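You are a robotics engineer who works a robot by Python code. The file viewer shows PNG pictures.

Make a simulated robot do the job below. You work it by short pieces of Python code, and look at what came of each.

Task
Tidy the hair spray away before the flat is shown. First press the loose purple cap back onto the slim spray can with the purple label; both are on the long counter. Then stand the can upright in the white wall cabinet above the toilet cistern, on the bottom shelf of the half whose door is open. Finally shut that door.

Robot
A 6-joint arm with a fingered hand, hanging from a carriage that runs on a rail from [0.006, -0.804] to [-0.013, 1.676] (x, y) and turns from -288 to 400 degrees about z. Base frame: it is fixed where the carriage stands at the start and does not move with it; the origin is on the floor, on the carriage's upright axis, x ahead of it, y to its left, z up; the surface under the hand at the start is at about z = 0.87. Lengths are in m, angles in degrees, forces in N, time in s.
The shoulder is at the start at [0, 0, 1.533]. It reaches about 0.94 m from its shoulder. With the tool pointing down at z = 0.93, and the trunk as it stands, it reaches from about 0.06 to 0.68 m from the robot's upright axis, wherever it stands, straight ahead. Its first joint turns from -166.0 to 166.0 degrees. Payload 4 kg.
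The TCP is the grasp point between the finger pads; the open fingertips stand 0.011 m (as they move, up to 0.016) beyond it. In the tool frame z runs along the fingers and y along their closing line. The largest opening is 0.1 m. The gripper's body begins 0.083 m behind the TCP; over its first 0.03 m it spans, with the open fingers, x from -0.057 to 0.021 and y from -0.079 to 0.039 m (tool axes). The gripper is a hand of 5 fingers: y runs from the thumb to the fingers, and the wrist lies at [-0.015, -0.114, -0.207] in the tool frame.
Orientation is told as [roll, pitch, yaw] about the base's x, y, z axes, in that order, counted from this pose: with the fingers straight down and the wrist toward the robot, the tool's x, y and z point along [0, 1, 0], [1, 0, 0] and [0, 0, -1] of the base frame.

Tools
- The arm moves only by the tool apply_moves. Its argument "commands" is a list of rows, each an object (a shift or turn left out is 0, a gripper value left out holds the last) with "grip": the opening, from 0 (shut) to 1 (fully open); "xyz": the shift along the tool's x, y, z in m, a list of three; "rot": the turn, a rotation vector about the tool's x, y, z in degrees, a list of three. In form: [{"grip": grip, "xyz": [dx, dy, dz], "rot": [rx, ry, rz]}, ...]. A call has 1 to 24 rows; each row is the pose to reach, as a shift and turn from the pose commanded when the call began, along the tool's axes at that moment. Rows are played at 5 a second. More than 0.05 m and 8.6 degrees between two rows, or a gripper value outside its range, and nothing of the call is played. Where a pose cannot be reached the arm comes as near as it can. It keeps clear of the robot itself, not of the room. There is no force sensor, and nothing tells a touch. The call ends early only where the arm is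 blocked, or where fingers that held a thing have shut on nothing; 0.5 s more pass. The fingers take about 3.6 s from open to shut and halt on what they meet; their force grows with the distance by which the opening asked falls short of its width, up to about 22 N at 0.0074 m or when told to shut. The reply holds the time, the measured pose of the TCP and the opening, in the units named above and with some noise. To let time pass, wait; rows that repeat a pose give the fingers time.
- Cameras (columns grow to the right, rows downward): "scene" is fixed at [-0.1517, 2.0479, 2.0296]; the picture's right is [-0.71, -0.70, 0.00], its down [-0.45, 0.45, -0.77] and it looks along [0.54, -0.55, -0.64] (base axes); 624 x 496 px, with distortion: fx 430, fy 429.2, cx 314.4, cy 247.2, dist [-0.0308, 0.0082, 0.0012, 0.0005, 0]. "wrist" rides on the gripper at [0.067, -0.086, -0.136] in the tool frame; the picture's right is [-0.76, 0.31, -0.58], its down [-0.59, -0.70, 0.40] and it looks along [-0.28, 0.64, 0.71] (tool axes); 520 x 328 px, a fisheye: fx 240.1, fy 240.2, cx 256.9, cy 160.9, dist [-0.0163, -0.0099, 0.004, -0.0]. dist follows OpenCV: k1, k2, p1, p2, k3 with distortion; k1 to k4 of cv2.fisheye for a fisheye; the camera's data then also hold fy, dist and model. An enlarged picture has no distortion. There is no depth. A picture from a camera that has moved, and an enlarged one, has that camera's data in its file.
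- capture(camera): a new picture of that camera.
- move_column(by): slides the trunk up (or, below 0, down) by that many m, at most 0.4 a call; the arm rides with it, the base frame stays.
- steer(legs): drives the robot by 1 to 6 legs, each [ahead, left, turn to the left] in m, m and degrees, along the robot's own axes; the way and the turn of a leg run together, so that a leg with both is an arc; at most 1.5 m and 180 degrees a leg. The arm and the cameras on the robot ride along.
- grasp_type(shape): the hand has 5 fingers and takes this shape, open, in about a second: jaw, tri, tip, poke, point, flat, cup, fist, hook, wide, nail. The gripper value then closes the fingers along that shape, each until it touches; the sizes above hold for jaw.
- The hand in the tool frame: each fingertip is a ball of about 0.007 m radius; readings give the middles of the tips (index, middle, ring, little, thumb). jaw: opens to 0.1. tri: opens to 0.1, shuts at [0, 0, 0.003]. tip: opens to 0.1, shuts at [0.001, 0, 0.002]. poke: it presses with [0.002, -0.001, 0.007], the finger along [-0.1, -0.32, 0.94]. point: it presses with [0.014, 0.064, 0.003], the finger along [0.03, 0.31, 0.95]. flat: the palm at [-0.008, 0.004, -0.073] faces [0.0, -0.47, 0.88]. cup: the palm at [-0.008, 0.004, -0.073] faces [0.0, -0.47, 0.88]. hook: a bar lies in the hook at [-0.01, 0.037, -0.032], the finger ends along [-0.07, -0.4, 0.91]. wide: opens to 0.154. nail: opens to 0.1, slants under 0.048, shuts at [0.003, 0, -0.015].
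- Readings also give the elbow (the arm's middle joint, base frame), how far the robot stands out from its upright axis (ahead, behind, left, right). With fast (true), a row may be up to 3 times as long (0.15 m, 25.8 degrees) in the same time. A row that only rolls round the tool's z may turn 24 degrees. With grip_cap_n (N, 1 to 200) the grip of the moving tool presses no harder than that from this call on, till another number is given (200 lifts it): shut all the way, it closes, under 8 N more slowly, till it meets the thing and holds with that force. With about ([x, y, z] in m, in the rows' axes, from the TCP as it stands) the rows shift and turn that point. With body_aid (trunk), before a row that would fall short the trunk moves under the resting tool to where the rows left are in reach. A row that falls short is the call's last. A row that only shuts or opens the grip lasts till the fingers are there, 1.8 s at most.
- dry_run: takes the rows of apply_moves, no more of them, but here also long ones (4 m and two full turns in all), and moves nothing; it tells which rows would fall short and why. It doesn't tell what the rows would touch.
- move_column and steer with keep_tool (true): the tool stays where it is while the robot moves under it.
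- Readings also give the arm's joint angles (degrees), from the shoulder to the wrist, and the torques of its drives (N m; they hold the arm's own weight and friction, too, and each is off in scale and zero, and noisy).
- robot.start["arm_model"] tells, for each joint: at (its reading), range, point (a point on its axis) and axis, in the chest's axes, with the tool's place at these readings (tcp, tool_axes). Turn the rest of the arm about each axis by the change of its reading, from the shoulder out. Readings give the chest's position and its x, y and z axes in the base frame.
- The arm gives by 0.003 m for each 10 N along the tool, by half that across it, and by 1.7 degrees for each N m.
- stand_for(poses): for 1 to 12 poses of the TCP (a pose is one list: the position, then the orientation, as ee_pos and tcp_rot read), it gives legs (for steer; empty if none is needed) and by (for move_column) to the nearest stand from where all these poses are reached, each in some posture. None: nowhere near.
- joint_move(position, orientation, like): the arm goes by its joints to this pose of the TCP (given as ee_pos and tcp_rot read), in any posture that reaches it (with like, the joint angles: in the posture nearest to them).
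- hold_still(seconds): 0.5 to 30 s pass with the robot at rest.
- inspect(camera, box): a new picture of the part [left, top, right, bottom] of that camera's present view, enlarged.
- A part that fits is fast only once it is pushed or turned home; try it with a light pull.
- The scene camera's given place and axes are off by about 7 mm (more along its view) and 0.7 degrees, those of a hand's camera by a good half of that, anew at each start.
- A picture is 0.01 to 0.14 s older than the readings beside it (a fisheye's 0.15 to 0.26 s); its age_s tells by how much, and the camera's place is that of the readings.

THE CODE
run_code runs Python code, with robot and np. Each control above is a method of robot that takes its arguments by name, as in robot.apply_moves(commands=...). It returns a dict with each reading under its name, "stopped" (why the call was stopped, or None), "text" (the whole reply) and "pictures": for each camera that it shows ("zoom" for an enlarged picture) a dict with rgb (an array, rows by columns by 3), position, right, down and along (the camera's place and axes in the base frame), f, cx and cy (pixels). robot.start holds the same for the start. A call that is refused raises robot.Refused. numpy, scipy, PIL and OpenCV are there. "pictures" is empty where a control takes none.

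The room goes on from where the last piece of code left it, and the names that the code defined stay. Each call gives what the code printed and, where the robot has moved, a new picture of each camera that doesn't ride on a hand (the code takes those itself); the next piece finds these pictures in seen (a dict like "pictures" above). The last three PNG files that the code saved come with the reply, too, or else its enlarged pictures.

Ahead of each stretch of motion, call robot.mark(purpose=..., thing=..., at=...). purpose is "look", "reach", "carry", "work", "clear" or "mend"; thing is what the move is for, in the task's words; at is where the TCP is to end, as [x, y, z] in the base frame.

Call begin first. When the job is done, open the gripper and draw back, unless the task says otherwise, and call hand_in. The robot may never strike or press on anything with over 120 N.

Request:
begin()

```text
The code runs in /workdir/runs/start0.
t: 0.0
ee_pos: [0.4754, 0.4623, 1.1461]
tcp_rot: [0.0, 0.0, -0.1]
gripper_width: 0.0998
shape: jaw
fingertips: [[0.0064, 0.0552, 0.0001], [-0.0116, 0.0568, 0.0045], [-0.0285, 0.0566, -0.0006], [-0.0431, 0.0525, -0.0208], [-0.0006, -0.0584, 0.0027]]
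joint angles: [-58.8, 49.3, 0.0, 56.0, 80.0, -58.5, -25.6]
joint torques: [0.6, 25.85, 0.95, 7.19, -0.75, 1.03, -0.03]
elbow: [0.1572, 0.2618, 1.3204]
trunk travel left (down, up): [-0.486, 0.114]
robot x, y, heading: [0.0022, 0.0055, -0.0]
stands out: [0.546, 0.097, 0.547, 0.1]
chest position: [0.0001, 0.001, 1.5333]
chest axes: [[1.0, 0.0, 0.0], [0.0, 1.0, 0.0], [0.0, 0.0, 1.0]]
at 0 s; pictures: scene
```

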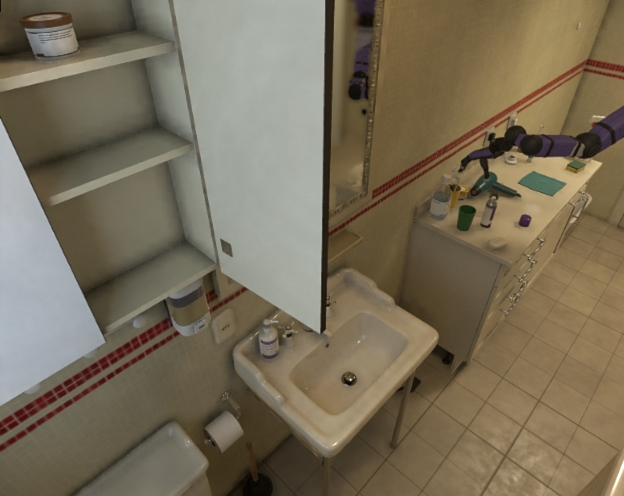

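```python
import json
print({k:v for k,v in robot.start.items() if k not in ('pictures',)})
from PIL import Image
def save(p,name,scale=1):
    im=Image.fromarray(p['rgb'])
    if scale!=1: im=im.resize((int(im.width*scale),int(im.height*scale)),Image.LANCZOS)
    im.save(name)
def meta(p): return {k:v for k,v in p.items() if k!='rgb'}
s0=robot.start['pictures']['scene']; print(meta(s0))
r=robot.capture(camera='wrist'); w0=r['pictures']['wrist']; print(meta(w0)); save(w0,'w0.png',2)
r=robot.inspect(camera='scene',box=[420,130,580,260]); z0=r['pictures']['zoom']; print(meta(z0), z0['rgb'].shape); save(z0,'z0.png')
save(s0,'s0.png',2)
```

```text
{'stopped': None, 'text': 't: 0.0\nee_pos: [0.4754, 0.4623, 1.1461]\ntcp_rot: [0.0, 0.0, -0.1]\ngripper_width: 0.0998\nshape: jaw\nfingertips: [[0.0064, 0.0552, 0.0001], [-0.0116, 0.0568, 0.0045], [-0.0285, 0.0566, -0.0006], [-0.0431, 0.0525, -0.0208], [-0.0006, -0.0584, 0.0027]]\njoint angles: [-58.8, 49.3, 0.0, 56.0, 80.0, -58.5, -25.6]\njoint torques: [0.6, 25.85, 0.95, 7.19, -0.75, 1.03, -0.03]\nelbow: [0.1572, 0.2618, 1.3204]\ntrunk travel left (down, up): [-0.486, 0.114]\nrobot x, y, heading: [0.0022, 0.0055, -0.0]\nstands out: [0.546, 0.097, 0.547, 0.1]\nchest position: [0.0001, 0.001, 1.5333]\nchest axes: [[1.0, 0.0, 0.0], [0.0, 1.0, 0.0], [0.0, 0.0, 1.0]]', 't': 0.0, 'ee_pos': [0.4754, 0.4623, 1.1461], 'tcp_rot': [0.0, 0.0, -0.1], 'gripper_width': 0.0998, 'shape': 'jaw', 'fingertips': [[0.0064, 0.0552, 0.0001], [-0.0116, 0.0568, 0.0045], [-0.0285, 0.0566, -0.0006], [-0.0431, 0.0525, -0.0208], [-0.0006, -0.0584, 0.0027]], 'joint angles': [-58.8, 49.3, 0.0, 56.0, 80.0, -58.5, -25.6], 'joint torques': [0.6, 25.85, 0.95, 7.19, -0.75, 1.03, -0.03], 'elbow': [0.1572, 0.2618, 1.3204], 'trunk travel left (down, up)': [-0.486, 0.114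], 'robot x, y, heading': [0.0022, 0.0055, -0.0], 'stands out': [0.546, 0.097, 0.547, 0.1], 'chest position': [0.0001, 0.001, 1.5333], 'chest axes': [[1.0, 0.0, 0.0], [0.0, 1.0, 0.0], [0.0, 0.0, 1.0]], 'arm_model': {'at': [-58.75, 49.32, 0.0, 55.98, 80.03, -58.51, -25.58], 'range': [[-164.0, 164.0], [-66.0, 124.0], [0.0, 0.0], [2.0, 147.0], [-84.0, 84.0], [-115.0, 115.0], [-172.0, 172.0]], 'point': [[0.0, 0.0, 0.1028], [0.0, 0.0, 0.0], [0.0438, 0.0722, -0.0726], [0.1587, 0.2615, -0.2135], [0.2888, 0.4759, -0.1838], [0.3613, 0.4472, -0.1802], [0.4034, 0.4472, -0.2361]], 'axis': [[0.0, 0.0, -1.0], [0.8549, -0.5187, 0.0], [0.0, 0.0, 0.0], [0.8549, -0.5187, 0.0], [0.1368, 0.2255, -0.9646], [-0.3448, -0.902, -0.2598], [0.6018, 0.0, -0.7986]], 'slides': [False, False, False, False, False, False, False], 'tcp': [0.4755, 0.4622, -0.3872], 'tool_axes': [[0.0, 1.0, 0.0], [1.0, 0.0, 0.0], [0.0, 0.0, -1.0]]}}
{'position': array([-0.1517,  2.0479,  2.0296]), 'right': array([-0.7106, -0.7036,  0.    ]), 'down': array([-0.4474,  0.4518, -0.7718]), 'along': array([ 0.5431, -0.5484, -0.6359]), 'f': 430.0, 'cx': 314.4, 'cy': 247.2, 'fy': 429.2, 'dist': array([-0.0308,  0.0082,  0.0012,  0.0005,  0.    ]), 'model': 'radial', 'age_s': 0.083}
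{'position': array([0.3898, 0.5298, 1.2828]), 'right': array([ 0.3078, -0.7576,  0.5756]), 'down': array([-0.7036, -0.5884, -0.3983]), 'along': array([ 0.6405, -0.2824, -0.7142]), 'f': 240.1, 'cx': 256.9, 'cy': 160.9, 'fy': 240.2, 'dist': array([-0.0163, -0.0099,  0.004 , -0.    ]), 'model': 'fisheye', 'age_s': 0.232}
{'position': array([-0.1517,  2.0479,  2.0296]), 'right': array([-0.7106, -0.7036,  0.    ]), 'down': array([-0.4474,  0.4518, -0.7718]), 'along': array([ 0.5431, -0.5484, -0.6359]), 'f': 1618.1, 'cx': -393.0, 'cy': 448.3, 'age_s': 0.083} (497, 624, 3)
at 0 s; pictures: w0.png, z0.png, s0.png
```

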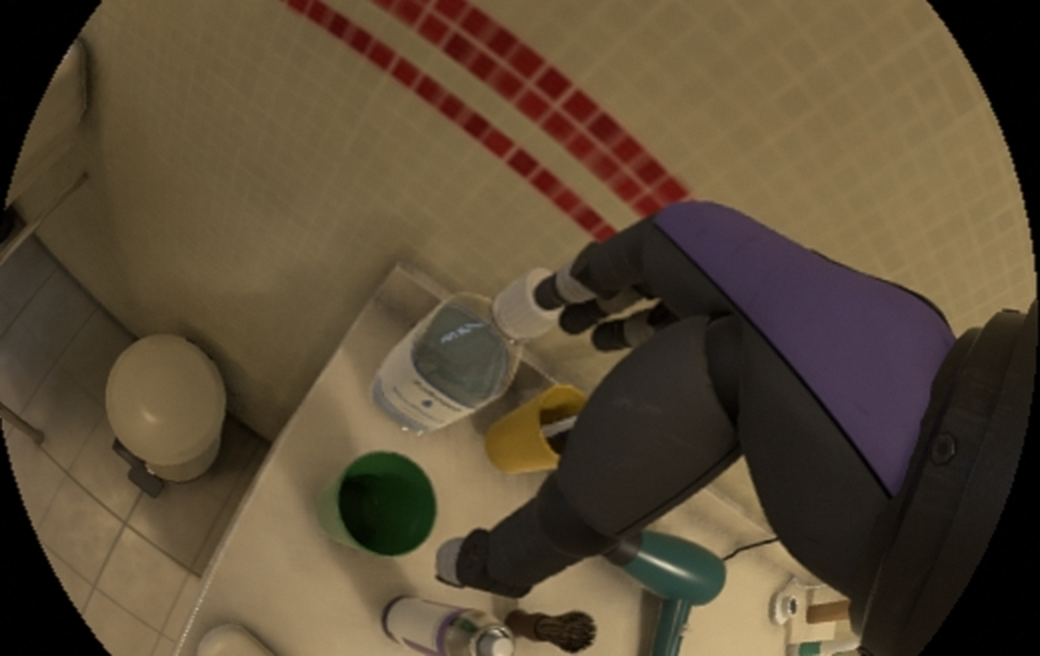

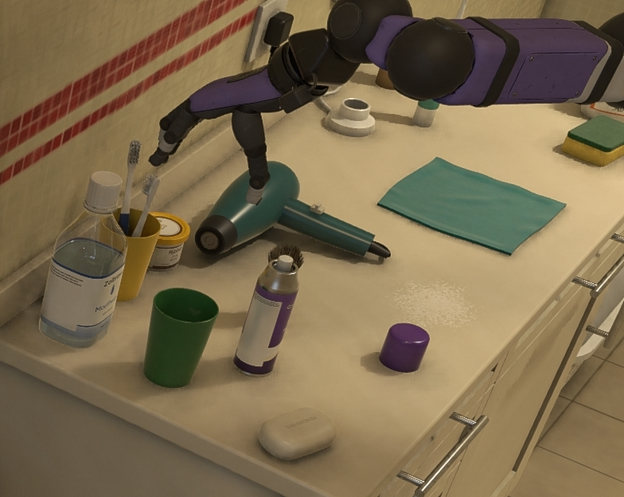

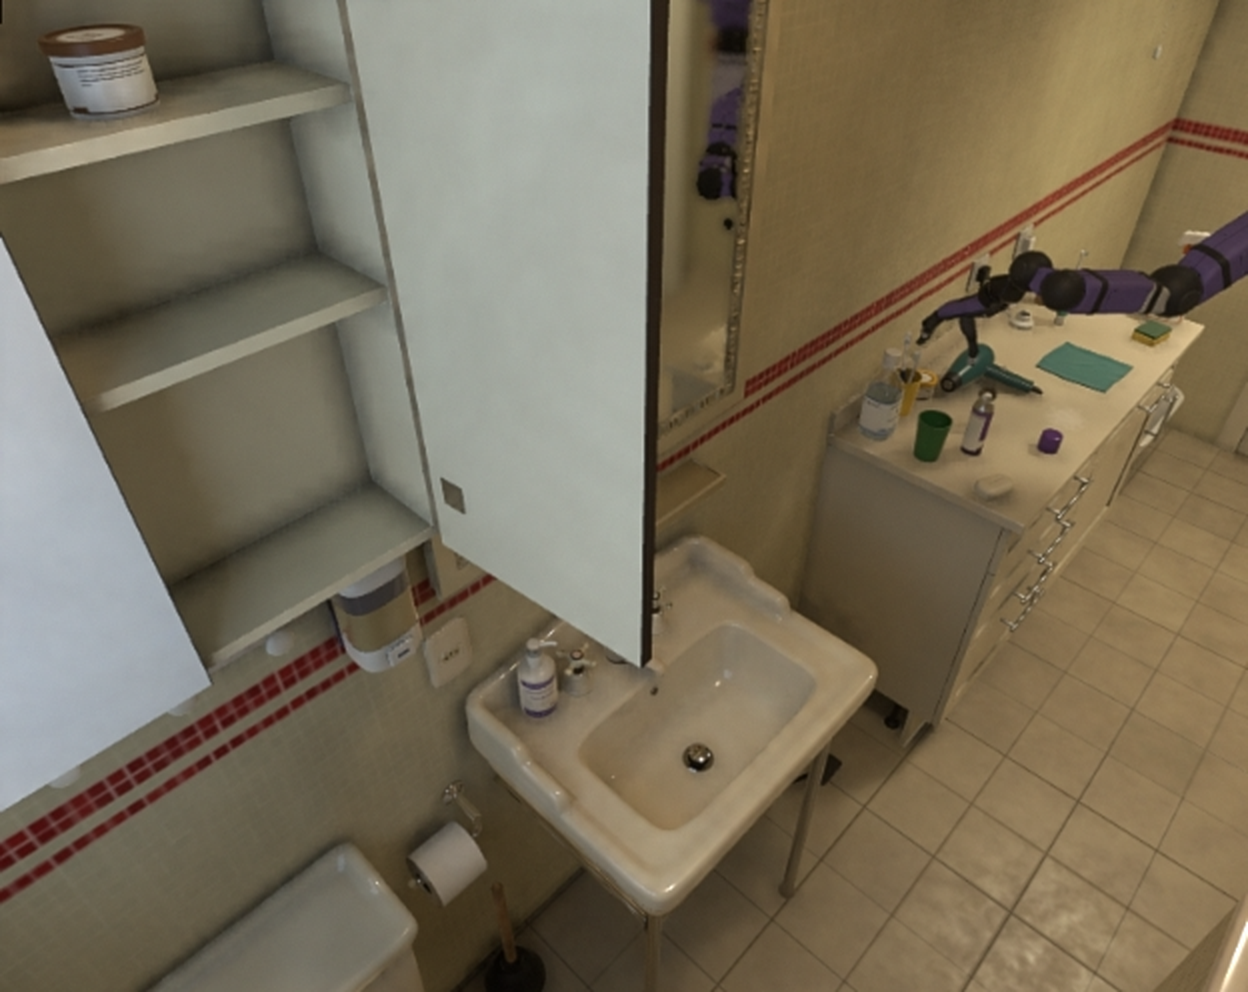

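```python
import cv2
from scipy.spatial.transform import Rotation as Rot
def camR(p): return np.array([p['right'],p['down'],p['along']]).T
def ray(p,u,v):
    fx=p['f']; fy=p.get('fy',fx)
    K=np.array([[fx,0,p['cx']],[0,fy,p['cy']],[0,0,1.]])
    pt=np.array([[[u,v]]],float)
    m=p.get('model')
    if m=='fisheye': x,y=cv2.fisheye.undistortPoints(pt,K,np.array(p['dist'],float))[0,0]
    elif m=='radial': x,y=cv2.undistortPoints(pt,K,np.array(p['dist'],float))[0,0]
    else: x,y=(u-p['cx'])/fx,(v-p['cy'])/fy
    d=camR(p)@np.array([x,y,1.]); return np.array(p['position'],float),d/np.linalg.norm(d)
def proj(p,P):
    P=np.atleast_2d(np.array(P,float)); Q=(P-p['position'])@np.linalg.inv(camR(p)).T
    fx=p['f']; fy=p.get('fy',fx)
    K=np.array([[fx,0,p['cx']],[0,fy,p['cy']],[0,0,1.]])
    m=p.get('model')
    if m=='fisheye':
        r=np.hypot(Q[:,0],Q[:,1]); th=np.arctan2(r,Q[:,2]); k=p['dist']
        td=th*(1+k[0]*th**2+k[1]*th**4+k[2]*th**6+k[3]*th**8)
        return np.c_[p['cx']+fx*td*Q[:,0]/r,p['cy']+fy*td*Q[:,1]/r]
    if m=='radial': return cv2.projectPoints(Q,np.zeros(3),np.zeros(3),K,np.array(p['dist'],float))[0][:,0]
    return np.c_[p['cx']+fx*Q[:,0]/Q[:,2],p['cy']+fy*Q[:,1]/Q[:,2]]
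def onpl(p,u,v,ax,val):
    o,d=ray(p,u,v); return o+d*(val-o[ax])/d[ax]
def tri(obs):
    A=np.zeros((3,3));b=np.zeros(3);rs=[]
    for p,u,v in obs:
        o,d=ray(p,u,v);M=np.eye(3)-np.outer(d,d);A+=M;b+=M@o;rs.append((o,M))
    X=np.linalg.solve(A,b); return X,[np.linalg.norm(M@(X-o)) for o,M in rs]
def zoom(cam,box,name=None,scale=1):
    z=robot.inspect(camera=cam,box=box)['pictures']['zoom']
    if name: save(z,name,scale)
    return z
np.set_printoptions(precision=4,suppress=True)
z1=zoom('scene',[470,185,540,240],'z1.png',1.5); print(meta(z1),z1['rgb'].shape)
z2=zoom('wrist',[150,220,320,328],'z2.png',2); print(meta(z2),z2['rgb'].shape)
z3=zoom('scene',[440,125,520,190],'z3.png',1.5); print(meta(z3),z3['rgb'].shape)
```

```text
{'position': array([-0.1517,  2.0479,  2.0296]), 'right': array([-0.7106, -0.7036,  0.    ]), 'down': array([-0.4474,  0.4518, -0.7718]), 'along': array([ 0.5431, -0.5484, -0.6359]), 'f': 3763.8, 'cx': -1366.7, 'cy': 555.9, 'age_s': 0.083} (497, 624, 3)
{'position': array([0.3898, 0.5298, 1.2828]), 'right': array([ 0.3078, -0.7576,  0.5756]), 'down': array([-0.7036, -0.5884, -0.3983]), 'along': array([ 0.6405, -0.2824, -0.7142]), 'f': 558.6, 'cx': 334.9, 'cy': -72.4, 'age_s': 0.232} (520, 520, 3)
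{'position': array([-0.1517,  2.0479,  2.0296]), 'right': array([-0.7106, -0.7036,  0.    ]), 'down': array([-0.4474,  0.4518, -0.7718]), 'along': array([ 0.5431, -0.5484, -0.6359]), 'f': 3230.2, 'cx': -940.6, 'cy': 929.1, 'age_s': 0.083} (497, 624, 3)
at 0 s; pictures: z1.png, z2.png, z3.png
```

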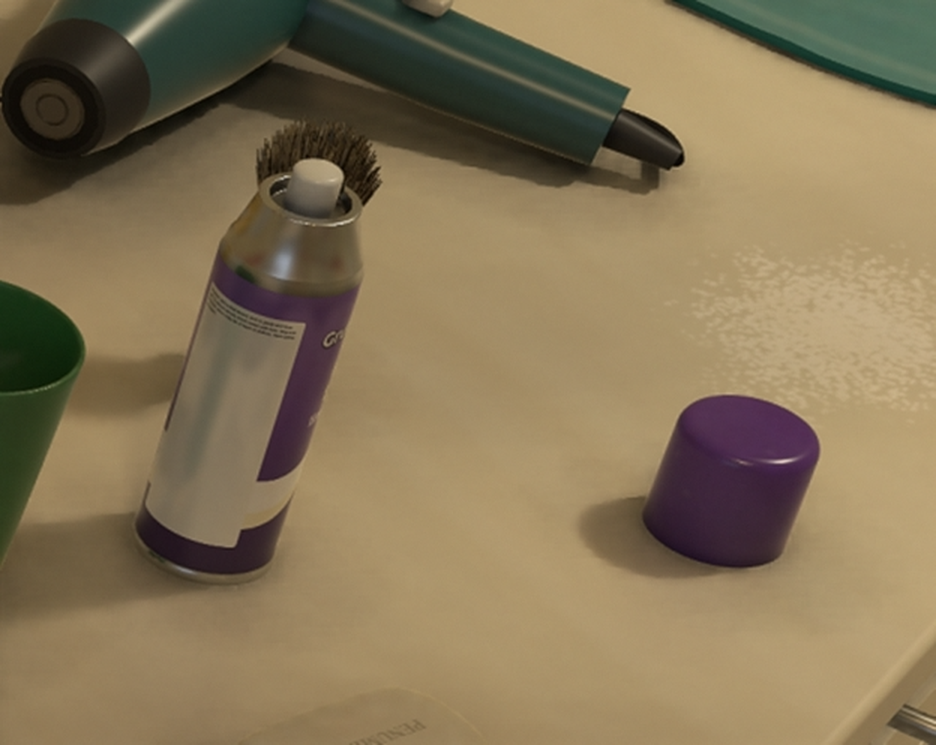

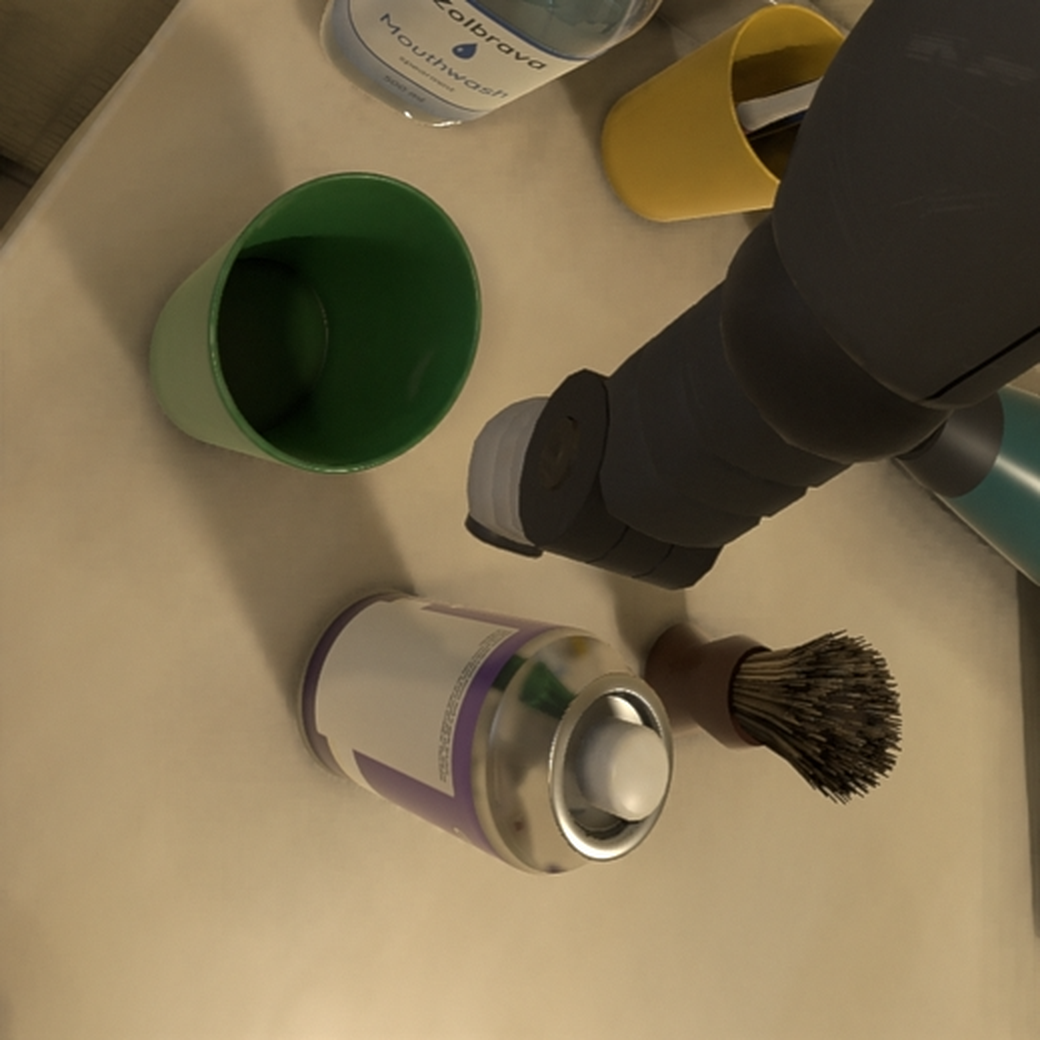

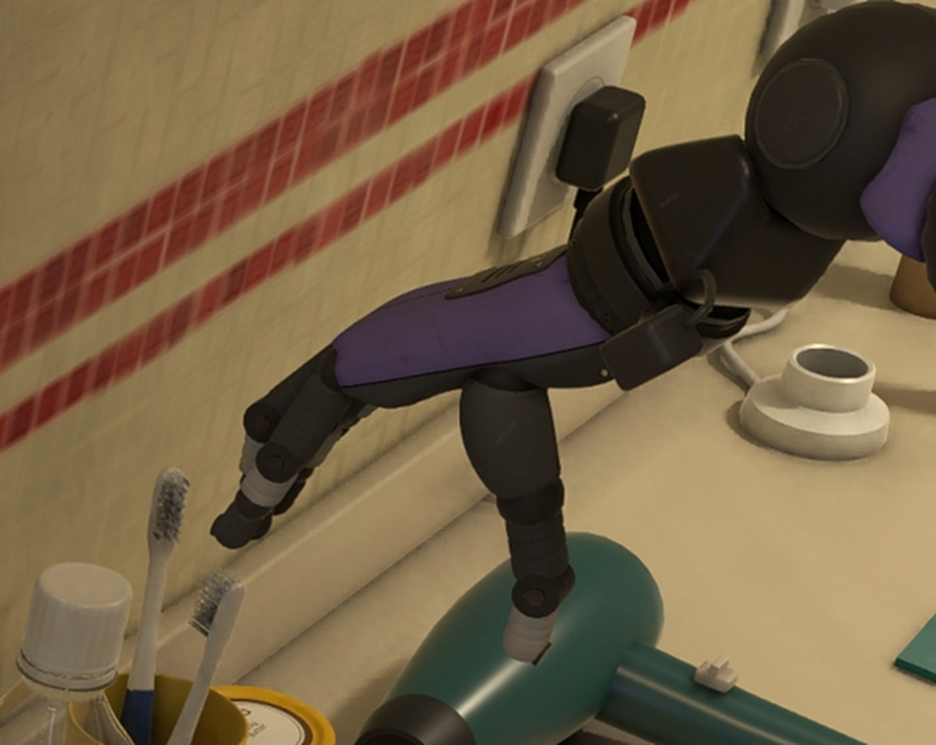

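```python
R0=np.array([[0,1,0],[1,0,0],[0,0,-1.]]).T
def Rof(rpy): return Rot.from_euler('xyz',rpy,degrees=True).as_matrix()@R0
def rpyof(R): return Rot.from_matrix(R@R0.T).as_euler('xyz',degrees=True)
st=robot.start
tips=np.array(st['ee_pos'])+np.array(st['fingertips'])@Rof(st['tcp_rot']).T
print(tips); print(proj(z3,tips)*1.5); print(proj(w0,tips)*2); print(proj(z2,tips)*2)
print('nozzle top',tri([(z1,318/1.5,170/1.5),(z2,635/2,773/2)]))
print('rim',tri([(z1,310/1.5,198/1.5),(z2,611/2,766/2)]))
print('can base',onpl(z1,205/1.5,540/1.5,2,0.87), onpl(z2,385/2,690/2,2,0.87))
print('cap base',onpl(z1,714/1.5,527/1.5,2,0.87))
print('green rim',tri([(z0,186,305),(z2,346/2,322/2)]))
print('mouthwash top',tri([(z0,106,178),(w0,545/2,297/2)]))
print('brush top',tri([(z1,320/1.5,150/1.5),(z2,850/2,715/2)]))
print('soap',onpl(z0,297,435,2,0.885))
for n,(u,v) in dict(cfront=(1022,530),cback=(832,437),far=(1203,324)).items(): print(n,onpl(s0,u/2,v/2,2,0.87))
zc=zoom('scene',[60,200,250,350],'zc.png',1.5)
zd=zoom('scene',[190,220,350,350],'zd.png',1.5)
ze=zoom('scene',[0,0,260,220],'ze.png',1.5)
```

```text
[[0.5306 0.4686 1.146 ]
 [0.5322 0.4506 1.1416]
 [0.532  0.4337 1.1467]
 [0.5278 0.4191 1.1669]
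 [0.417  0.4618 1.1434]]
[[276.925  485.9126]
 [295.2225 478.1386]
 [321.8136 450.5393]
 [363.9071 392.4302]
 [569.3073 594.9776]]
[[539.4157 301.755 ]
 [564.1142 327.7583]
 [598.0223 345.4881]
 [650.9572 354.4505]
 [449.1321 564.7409]]
[[ 729.4915 -191.4908]
 [ 787.3155 -130.8893]
 [ 868.055   -89.0627]
 [ 998.9133  -66.4865]
 [ 502.8742  482.0368]]
nozzle top (array([0.4111, 0.3288, 0.9887]), [np.float64(0.007885061206347788), np.float64(0.007885061206347741)])
rim (array([0.411 , 0.3282, 0.9771]), [np.float64(0.007900502036643354), np.float64(0.007900502036643393)])
can base [0.3983 0.3876 0.87  ] [0.4027 0.3413 0.87  ]
cap base [0.2769 0.2568 0.87  ]
green rim (array([0.4782, 0.4282, 0.9355]), [np.float64(0.0031289783524264315), np.float64(0.0031289783524264835)])
mouthwash top (array([0.6188, 0.43  , 1.0591]), [np.float64(0.005941061391125113), np.float64(0.005941061391124891)])
brush top (array([0.4551, 0.1989, 0.9181]), [np.float64(0.00854109478206671), np.float64(0.008541094782066735)])
soap [0.2915 0.4986 0.885 ]
cfront [0.1919 0.5667 0.87  ]
cback [0.6521 0.5686 0.87  ]
far [ 0.2173 -0.6457  0.87  ]
at 0 s; pictures: zc.png, zd.png, ze.png
```

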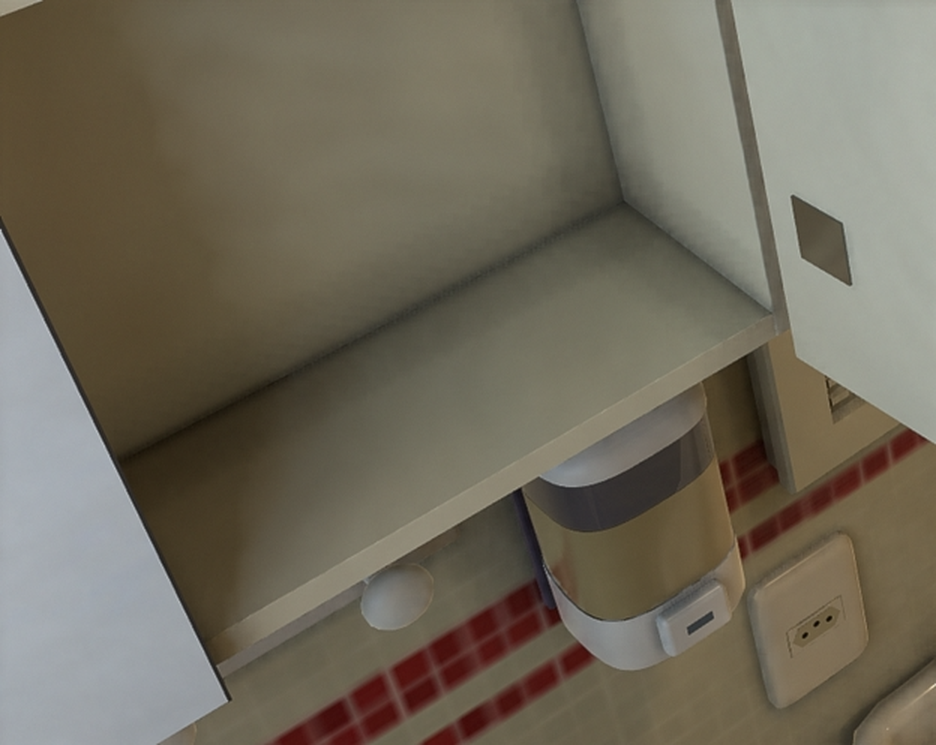

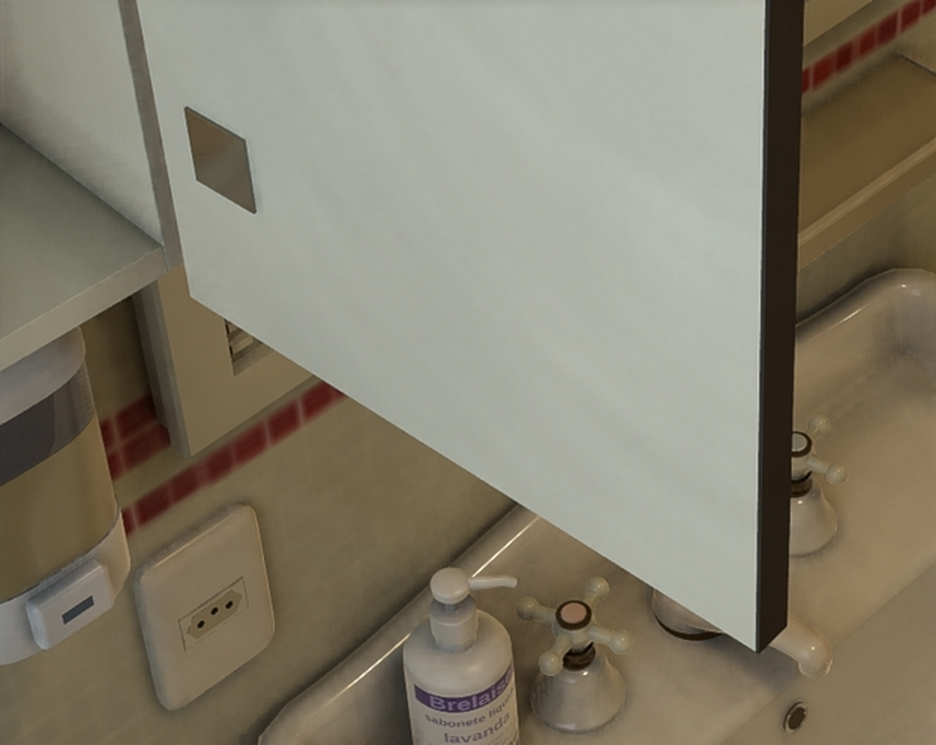

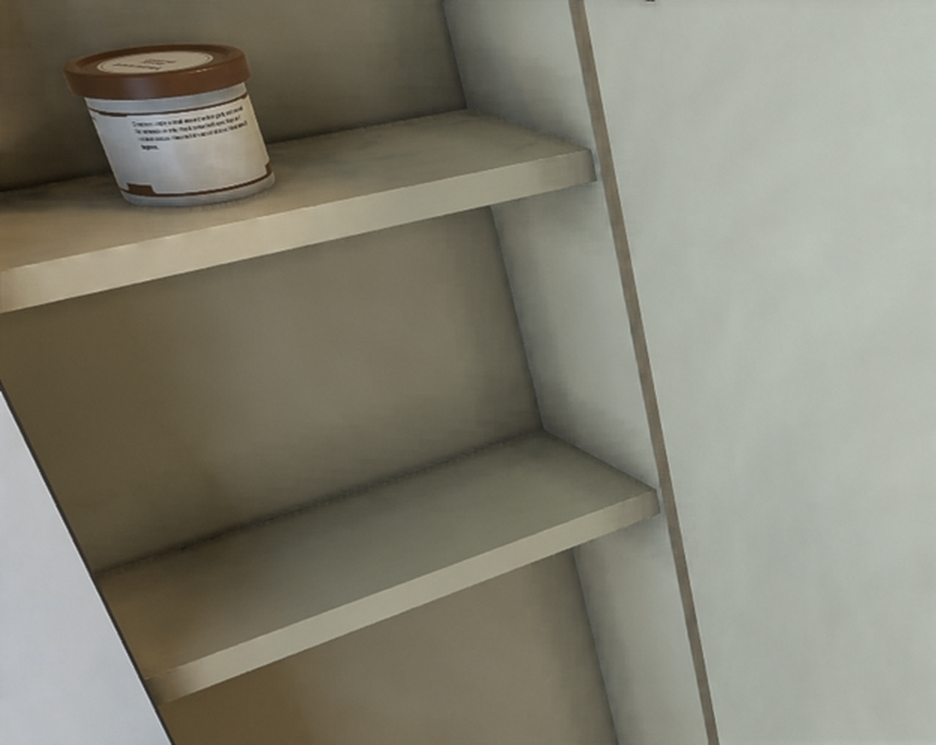

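```python
from scipy.optimize import least_squares
tiles=[]
for i in range(3):
    for j in range(3):
        tiles.append(zoom('scene',[i*208,j*165,i*208+208,j*165+165]))
lsd=cv2.createLineSegmentDetector()
segs=[]
for t in tiles:
    g=cv2.cvtColor(t['rgb'],cv2.COLOR_RGB2GRAY)
    L=lsd.detect(g)[0]
    if L is None: continue
    for x1,y1,x2,y2 in L.reshape(-1,4):
        l=np.hypot(x2-x1,y2-y1)
        if l<60: continue
        a=ray(t,x1,y1)[1];b=ray(t,x2,y2)[1];n=np.cross(a,b);n/=np.linalg.norm(n)
        segs.append((n,l,(a+b)/2))
ang=np.arctan2(0.019,2.48)
Rw=Rot.from_euler('z',ang).as_matrix()
use=[]
for n,l,m in segs:
    e=np.abs(n@Rw); k=np.argmin(e)
    if e[k]<0.025 and np.sort(e)[1]>0.06: use.append((n,l,k))
print(len(segs),len(use),np.bincount([u[2] for u in use]))
def f(x):
    D=Rot.from_rotvec(x).as_matrix()
    return np.array([(D@n)@Rw[:,k]*l for n,l,k in use])
sol=least_squares(f,np.zeros(3),loss='cauchy',f_scale=0.2)
print(np.degrees(sol.x),np.median(np.abs(sol.fun)), np.degrees(np.sqrt(np.diag(np.linalg.inv(sol.jac.T@sol.jac)))*0.2))
Dsc=Rot.from_rotvec(sol.x).as_matrix(); dsc0=sol.x.copy()
def corr(p,D=None,dt=np.zeros(3)):
    D=Dsc if D is None else D
    q=dict(p)
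    for k in('right','down','along'): q[k]=D@p[k]
    q['position']=p['position']+dt
    return q
print(proj(corr(z3),tips)*1.5)
print('nozzle top',tri([(corr(z1),318/1.5,170/1.5),(z2,635/2,773/2)]))
print('green rim',tri([(corr(z0),186,305),(z2,346/2,322/2)]))
print('mouthwash top',tri([(corr(z0),106,178),(w0,545/2,297/2)]))
print('can base',onpl(corr(z1),205/1.5,540/1.5,2,0.87), onpl(z2,385/2,690/2,2,0.87))
print('cap base',onpl(corr(z1),714/1.5,527/1.5,2,0.87))
z4=zoom('wrist',[170,100,330,230],'z4.png',2)
z5=zoom('scene',[405,165,485,230],'z5.png',1.5)
z6=zoom('wrist',[0,140,170,328],'z6.png',2)
```

```text
270 244 [ 88 103  53]
[-0.3572 -0.2321 -0.5346] 0.11435213209546113 [0.0123 0.016  0.0137]
[[226.252  516.9575]
 [244.3659 509.167 ]
 [270.5686 481.6368]
 [311.9322 423.7313]
 [517.3012 624.4408]]
nozzle top (array([0.4023, 0.3366, 1.0083]), [np.float64(0.0014730032770024968), np.float64(0.001473003277002435)])
green rim (array([0.4664, 0.4343, 0.9605]), [np.float64(0.0026321146767539425), np.float64(0.002632114676753683)])
mouthwash top (array([0.5954, 0.4404, 1.0843]), [np.float64(0.003652315089959231), np.float64(0.003652315089959179)])
can base [0.3933 0.357  0.87  ] [0.4027 0.3413 0.87  ]
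cap base [0.2695 0.2253 0.87  ]
at 0 s; pictures: z4.png, z5.png, z6.png
```

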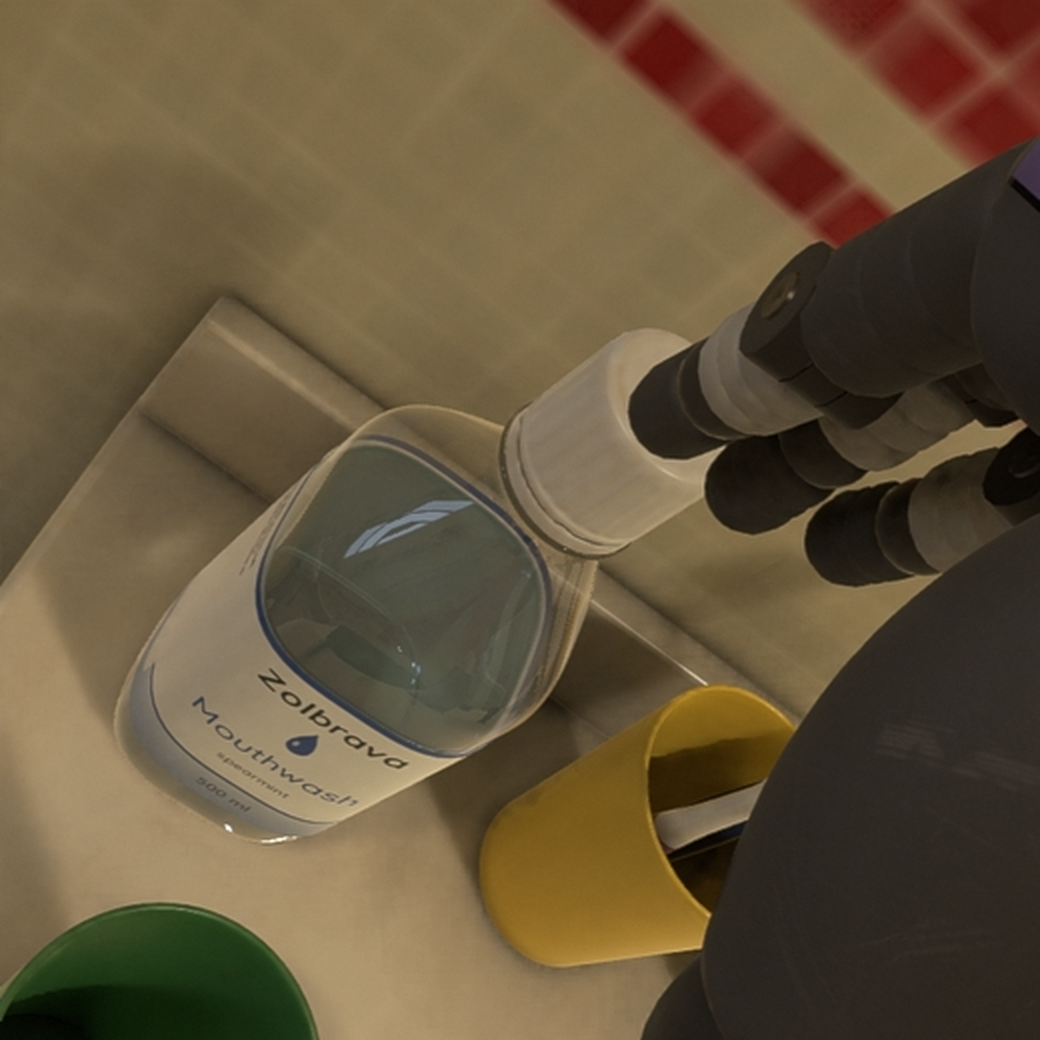

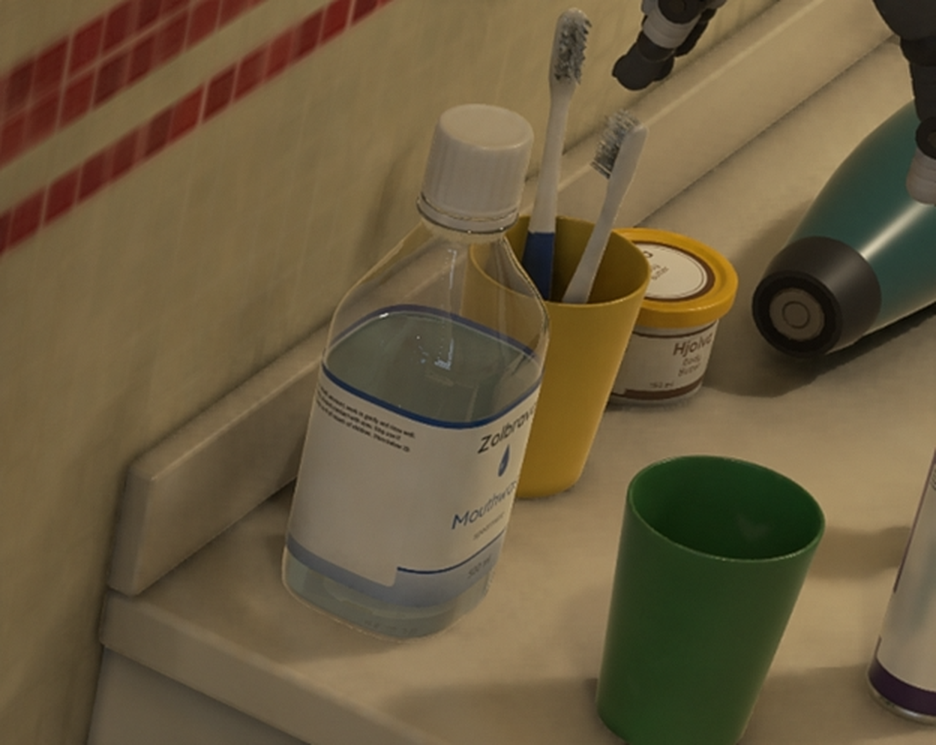

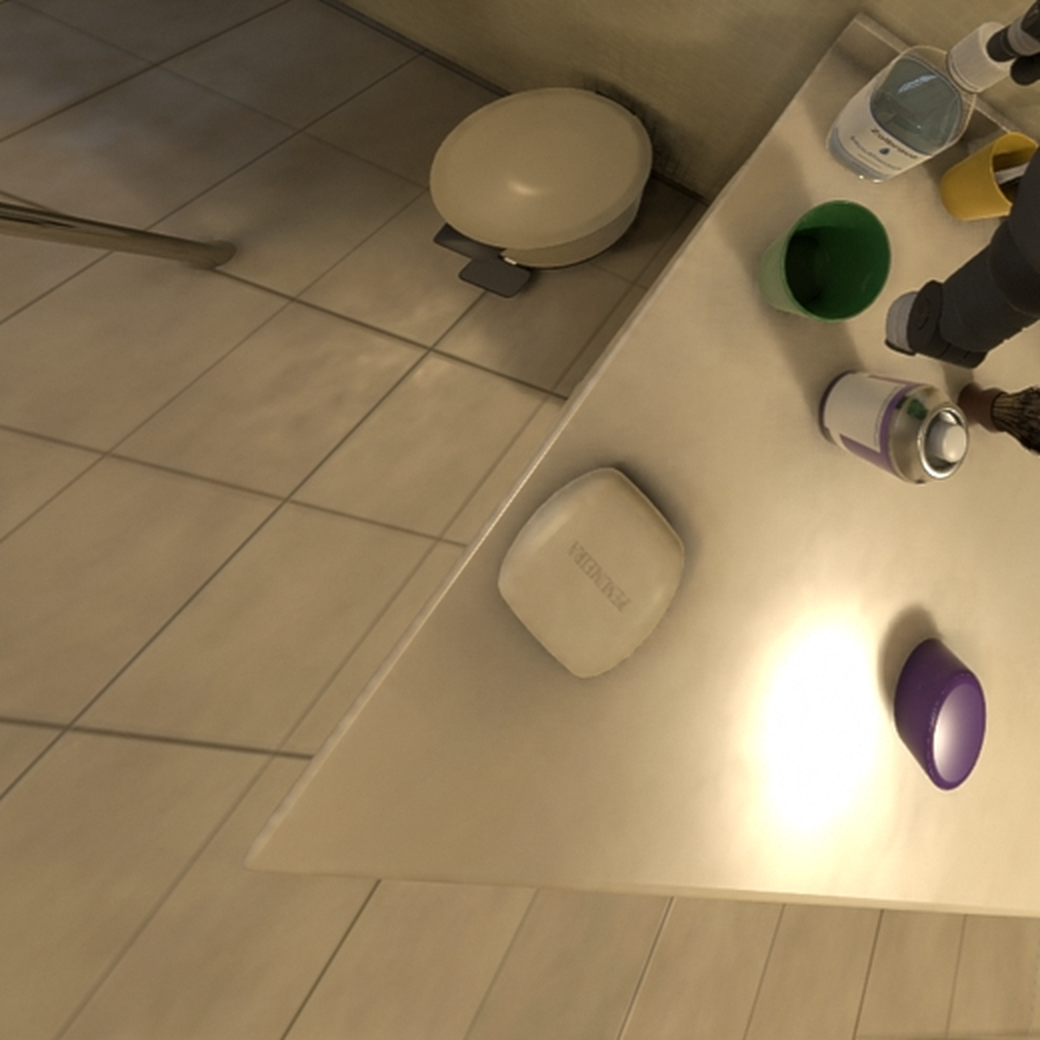

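```python
def getlines(t,minl=50,tol=0.025):
    g=cv2.cvtColor(t['rgb'],cv2.COLOR_RGB2GRAY)
    L=lsd.detect(g)[0]; out=[]
    if L is None: return out
    for x1,y1,x2,y2 in L.reshape(-1,4):
        l=np.hypot(x2-x1,y2-y1)
        if l<minl: continue
        a=ray(t,x1,y1)[1];b=ray(t,x2,y2)[1];n=np.cross(a,b);n/=np.linalg.norm(n)
        e=np.abs(n@Rw); k=np.argmin(e)
        if e[k]<tol and np.sort(e)[1]>0.06: out.append((n,l,k))
    return out
wt=[z6,z4]+[zoom('wrist',b) for b in ([0,0,200,160],[120,0,360,130],[300,0,520,170],[0,160,130,300],[20,230,140,328],[330,230,460,328])]
Rt0=Rof(st['tcp_rot'])
wl=[]
for t in wt: wl+=[(Rt0,)+u for u in getlines(t)]
print(len(wl),np.bincount([u[3] for u in wl]))
def fw(x):
    D=Rot.from_rotvec(x).as_matrix()
    return np.array([(Rt@D@Rt.T@n)@Rw[:,k]*l for Rt,n,l,k in wl])
sol=least_squares(fw,np.zeros(3),loss='cauchy',f_scale=0.3)
print(np.degrees(sol.x),np.median(np.abs(sol.fun)), np.degrees(np.sqrt(np.diag(np.linalg.inv(sol.jac.T@sol.jac)))*0.3))
Dw=Rot.from_rotvec(sol.x).as_matrix()
cw=lambda p: corr(p,Rt0@Dw@Rt0.T)
for t in (w0,z2,z4,z6): print(t['position'],t['along'])
print('nozzle top',tri([(corr(z1),318/1.5,170/1.5),(cw(z2),635/2,773/2)]))
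print('rim',tri([(corr(z1),310/1.5,198/1.5),(cw(z2),611/2,766/2)]))
print('green rim',tri([(corr(z5),726/1.5,508/1.5),(cw(z2),346/2,322/2)]))
print('drop',tri([(corr(z5),504/1.5,463/1.5),(cw(z4),303/2,745/2)]))
print('splash corner',tri([(corr(z5),133/1.5,596/1.5),(cw(z4),139/2,409/2)]))
print('splash top',tri([(corr(z5),129/1.5,465/1.5),(cw(z4),222/2,296/2)]))
print('cap top',tri([(corr(z1),749/1.5,429/1.5),(cw(z6),958/2,728/2)]))
print('front corner',tri([(corr(s0),1022/2,529/2),(cw(z6),246/2,866/2)]))
print('sink foot',tri([(corr(s0),787/2,890/2),(cw(z6),222/2,254/2)]))
```

```text
209 [ 78 109  22]
[0.2088 0.2742 0.2513] 0.20947870371272592 [0.0626 0.0423 0.0262]
[0.3898 0.5298 1.2828] [ 0.6405 -0.2824 -0.7142]
[0.3898 0.5298 1.2828] [ 0.6405 -0.2824 -0.7142]
[0.3898 0.5298 1.2828] [ 0.6405 -0.2824 -0.7142]
[0.3898 0.5298 1.2828] [ 0.6405 -0.2824 -0.7142]
nozzle top (array([0.4006, 0.3405, 1.0109]), [np.float64(0.00108386650395381), np.float64(0.0010838665039538471)])
rim (array([0.4005, 0.3398, 0.9996]), [np.float64(0.000981756534999829), np.float64(0.0009817565349998284)])
green rim (array([0.4648, 0.4363, 0.9622]), [np.float64(0.0020633707721308897), np.float64(0.00206337077213078)])
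drop (array([0.5595, 0.4365, 0.942 ]), [np.float64(0.004358000738984505), np.float64(0.0043580007389844985)])
splash corner (array([0.6675, 0.5186, 0.8656]), [np.float64(0.004378018027577937), np.float64(0.004378018027578099)])
splash top (array([0.6782, 0.5205, 0.9264]), [np.float64(0.0038433922968843627), np.float64(0.003843392296884333)])
cap top (array([0.2741, 0.2048, 0.8999]), [np.float64(0.0011726881696261895), np.float64(0.0011726881696265384)])
front corner (array([0.1901, 0.5145, 0.853 ]), [np.float64(0.002965829193807498), np.float64(0.002965829193807386)])
sink foot (array([ 0.2751,  1.0596, -0.0221]), [np.float64(0.003932189386325761), np.float64(0.0039321893863257145)])
at 0 s; pictures: 025_zoom.png, 026_zoom.png, 027_zoom.png
```

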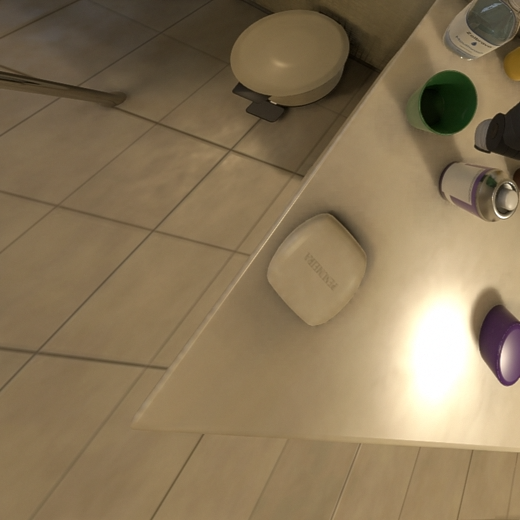

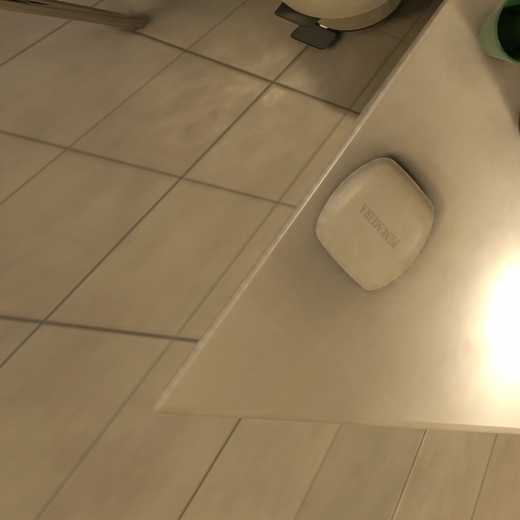

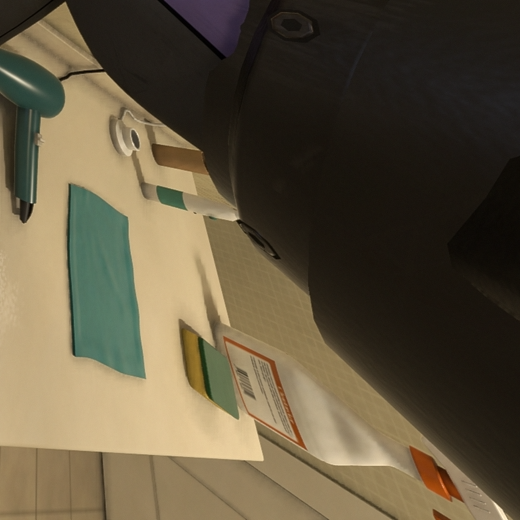

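```python
S=corr(s0);ZC=corr(zc);ZD=corr(zd);ZE=corr(ze)
for xb in (0.664,):
    b=onpl(ZC,624/1.5,201/1.5,0,xb); print('back corner bottom',b)
    fr=onpl(ZC,773/1.5,314/1.5,2,b[2]); print('front corner',fr)
    print('front left',onpl(ZC,205/1.5,641/1.5,2,b[2]))
    b2=onpl(ZE,543/1.5,430/1.5,0,xb); print('shelf2 back',b2); f2=onpl(ZE,657/1.5,488/1.5,2,b2[2]); print('shelf2 front',f2, onpl(ZE,661/1.5,513/1.5,0,f2[0]))
    b3=onpl(ZE,467/1.5,110/1.5,0,xb); print('shelf3 back',b3)
    cd=onpl(ZC,227/1.5,701/1.5,0,fr[0]-0.02); print('closed door corner',cd)
    for n,(u,v) in dict(hinge=(191,296),edge_in=(756,653),edge_out=(787,627)).items(): print(n,onpl(ZD,u/1.5,v/1.5,2,cd[2]))
print('brush',tri([(corr(z1),320/1.5,155/1.5),(cw(z2),850/2,715/2)]), onpl(cw(z2),690/2,680/2,2,0.868))
am=st['arm_model']
AX=np.array(am['axis']);PT=np.array(am['point']);AT=np.array(am['at']);RG=np.array(am['range'])
JI=[0,1,3,4,5,6]
def rotm(a,t):
    a=a/np.linalg.norm(a);K=np.array([[0,-a[2],a[1]],[a[2],0,-a[0]],[-a[1],a[0],0]]);return np.eye(3)+np.sin(t)*K+(1-np.cos(t))*K@K
def fk(q,chest=np.array([0,0,1.5333]),head=0):
    R=Rot.from_euler('z',head,degrees=True).as_matrix();t=np.array(chest,float);pts=[]
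    for i in JI:
        pts.append(R@PT[i]+t)
        Ri=rotm(AX[i],np.radians(q[i]-AT[i])); t=t+R@(PT[i]-Ri@PT[i]); R=R@Ri
    return R@np.array(am['tcp'])+t,R@np.array(am['tool_axes']).T,np.array(pts)
def ik(P,R,q0,chest=np.array([0,0,1.5333]),head=0):
    def f(x):
        q=np.zeros(7);q[JI]=x;p,r,_=fk(q,chest,head)
        return np.r_[p-P,0.2*Rot.from_matrix(r@R.T).as_rotvec()]
    s=least_squares(f,np.clip(np.array(q0,float)[JI],RG[JI,0]+.01,RG[JI,1]-.01),bounds=(RG[JI,0],RG[JI,1]),xtol=1e-7,ftol=1e-9,gtol=1e-11,max_nfev=80)
    q=np.zeros(7);q[JI]=s.x;return q,np.linalg.norm(s.fun)
rng=np.random.default_rng(0)
def ikall(P,R,chest=np.array([0,0,1.5333]),head=0,n=14):
    out=[]
    for _ in range(n):
        q,e=ik(P,R,rng.uniform(RG[:,0],RG[:,1]),chest,head)
        if e<1e-3 and not any(np.abs(q-o).max()<3 for o in out): out.append(q)
    return out
for yaw in (-30,0,30,45,60,90):
    print(yaw)
    for P in ([0.274,0.205,0.89],[0.40,0.34,1.0],[0.40,0.34,1.06]):
        q,e=ik(np.array(P),Rof([0,0,yaw]),AT); print('  ',P,q.round(0),round(e,4))
```

```text
back corner bottom [0.664  1.6668 1.3694]
front corner [0.5369 1.6656 1.3694]
front left [0.536  1.9455 1.3694]
shelf2 back [0.664  1.6673 1.6704]
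shelf2 front [0.5432 1.664  1.6704] [0.5432 1.6645 1.6549]
shelf3 back [0.664  1.6672 1.8516]
closed door corner [0.5169 1.9506 1.3525]
hinge [0.5211 1.6662 1.3525]
edge_in [0.2277 1.6393 1.3525]
edge_out [0.2279 1.6231 1.3525]
brush (array([0.4403, 0.2199, 0.9449]), [np.float64(0.0009386778147530584), np.float64(0.0009386778147528695)]) [0.4394 0.2291 0.868 ]
-30
   [0.274, 0.205, 0.89] [-70.  -1.   0.  84.  84. -54.  17.] 0.0147
   [0.4, 0.34, 1.0] [-61.  30.   0.  59.  84. -53.   5.] 0.0245
   [0.4, 0.34, 1.06] [-59.  24.   0.  78.  84. -53.  -3.] 0.0598
0
   [0.274, 0.205, 0.89] [-66. -13.   0.  97.  59. -50.   8.] 0.0
   [0.4, 0.34, 1.0] [-59.  18.   0.  83.  73. -58. -17.] 0.0
   [0.4, 0.34, 1.06] [-58.  20.   0.  91.  84. -59. -32.] 0.0125
30
   [0.274, 0.205, 0.89] [-39. -20.   0. 104.   8. -46.   2.] 0.0
   [0.4, 0.34, 1.0] [-45.   8.   0.  95.  23. -65.  -8.] 0.0
   [0.4, 0.34, 1.06] [-49.  12.   0. 102.  45. -74. -28.] 0.0
45
   [0.274, 0.205, 0.89] [-23. -19.   0. 103. -20. -47.  -4.] 0.0
   [0.4, 0.34, 1.0] [-34.   8.   0.  95. -16. -66.   6.] 0.0
   [0.4, 0.34, 1.06] [-31.  11.   0. 103. -34. -75.  22.] 0.0
60
   [0.274, 0.205, 0.89] [-11. -14.   0.  99. -44. -49.  -7.] 0.0
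   [0.4, 0.34, 1.0] [-26.  13.   0.  90. -47. -62.  15.] 0.0
   [0.4, 0.34, 1.06] [-46.  24.   0.  94.  84. -96. -97.] 0.0381
90
   [0.274, 0.205, 0.89] [ -34.    7.    0.   90.   84. -115. -142.] 0.0814
   [0.4, 0.34, 1.0] [-19.  26.   0.  69. -78. -55.   9.] 0.0
   [0.4, 0.34, 1.06] [ -39.   30.    0.   82.   84. -115. -131.] 0.0301
at 0 s; pictures: none, as the robot has not moved
```

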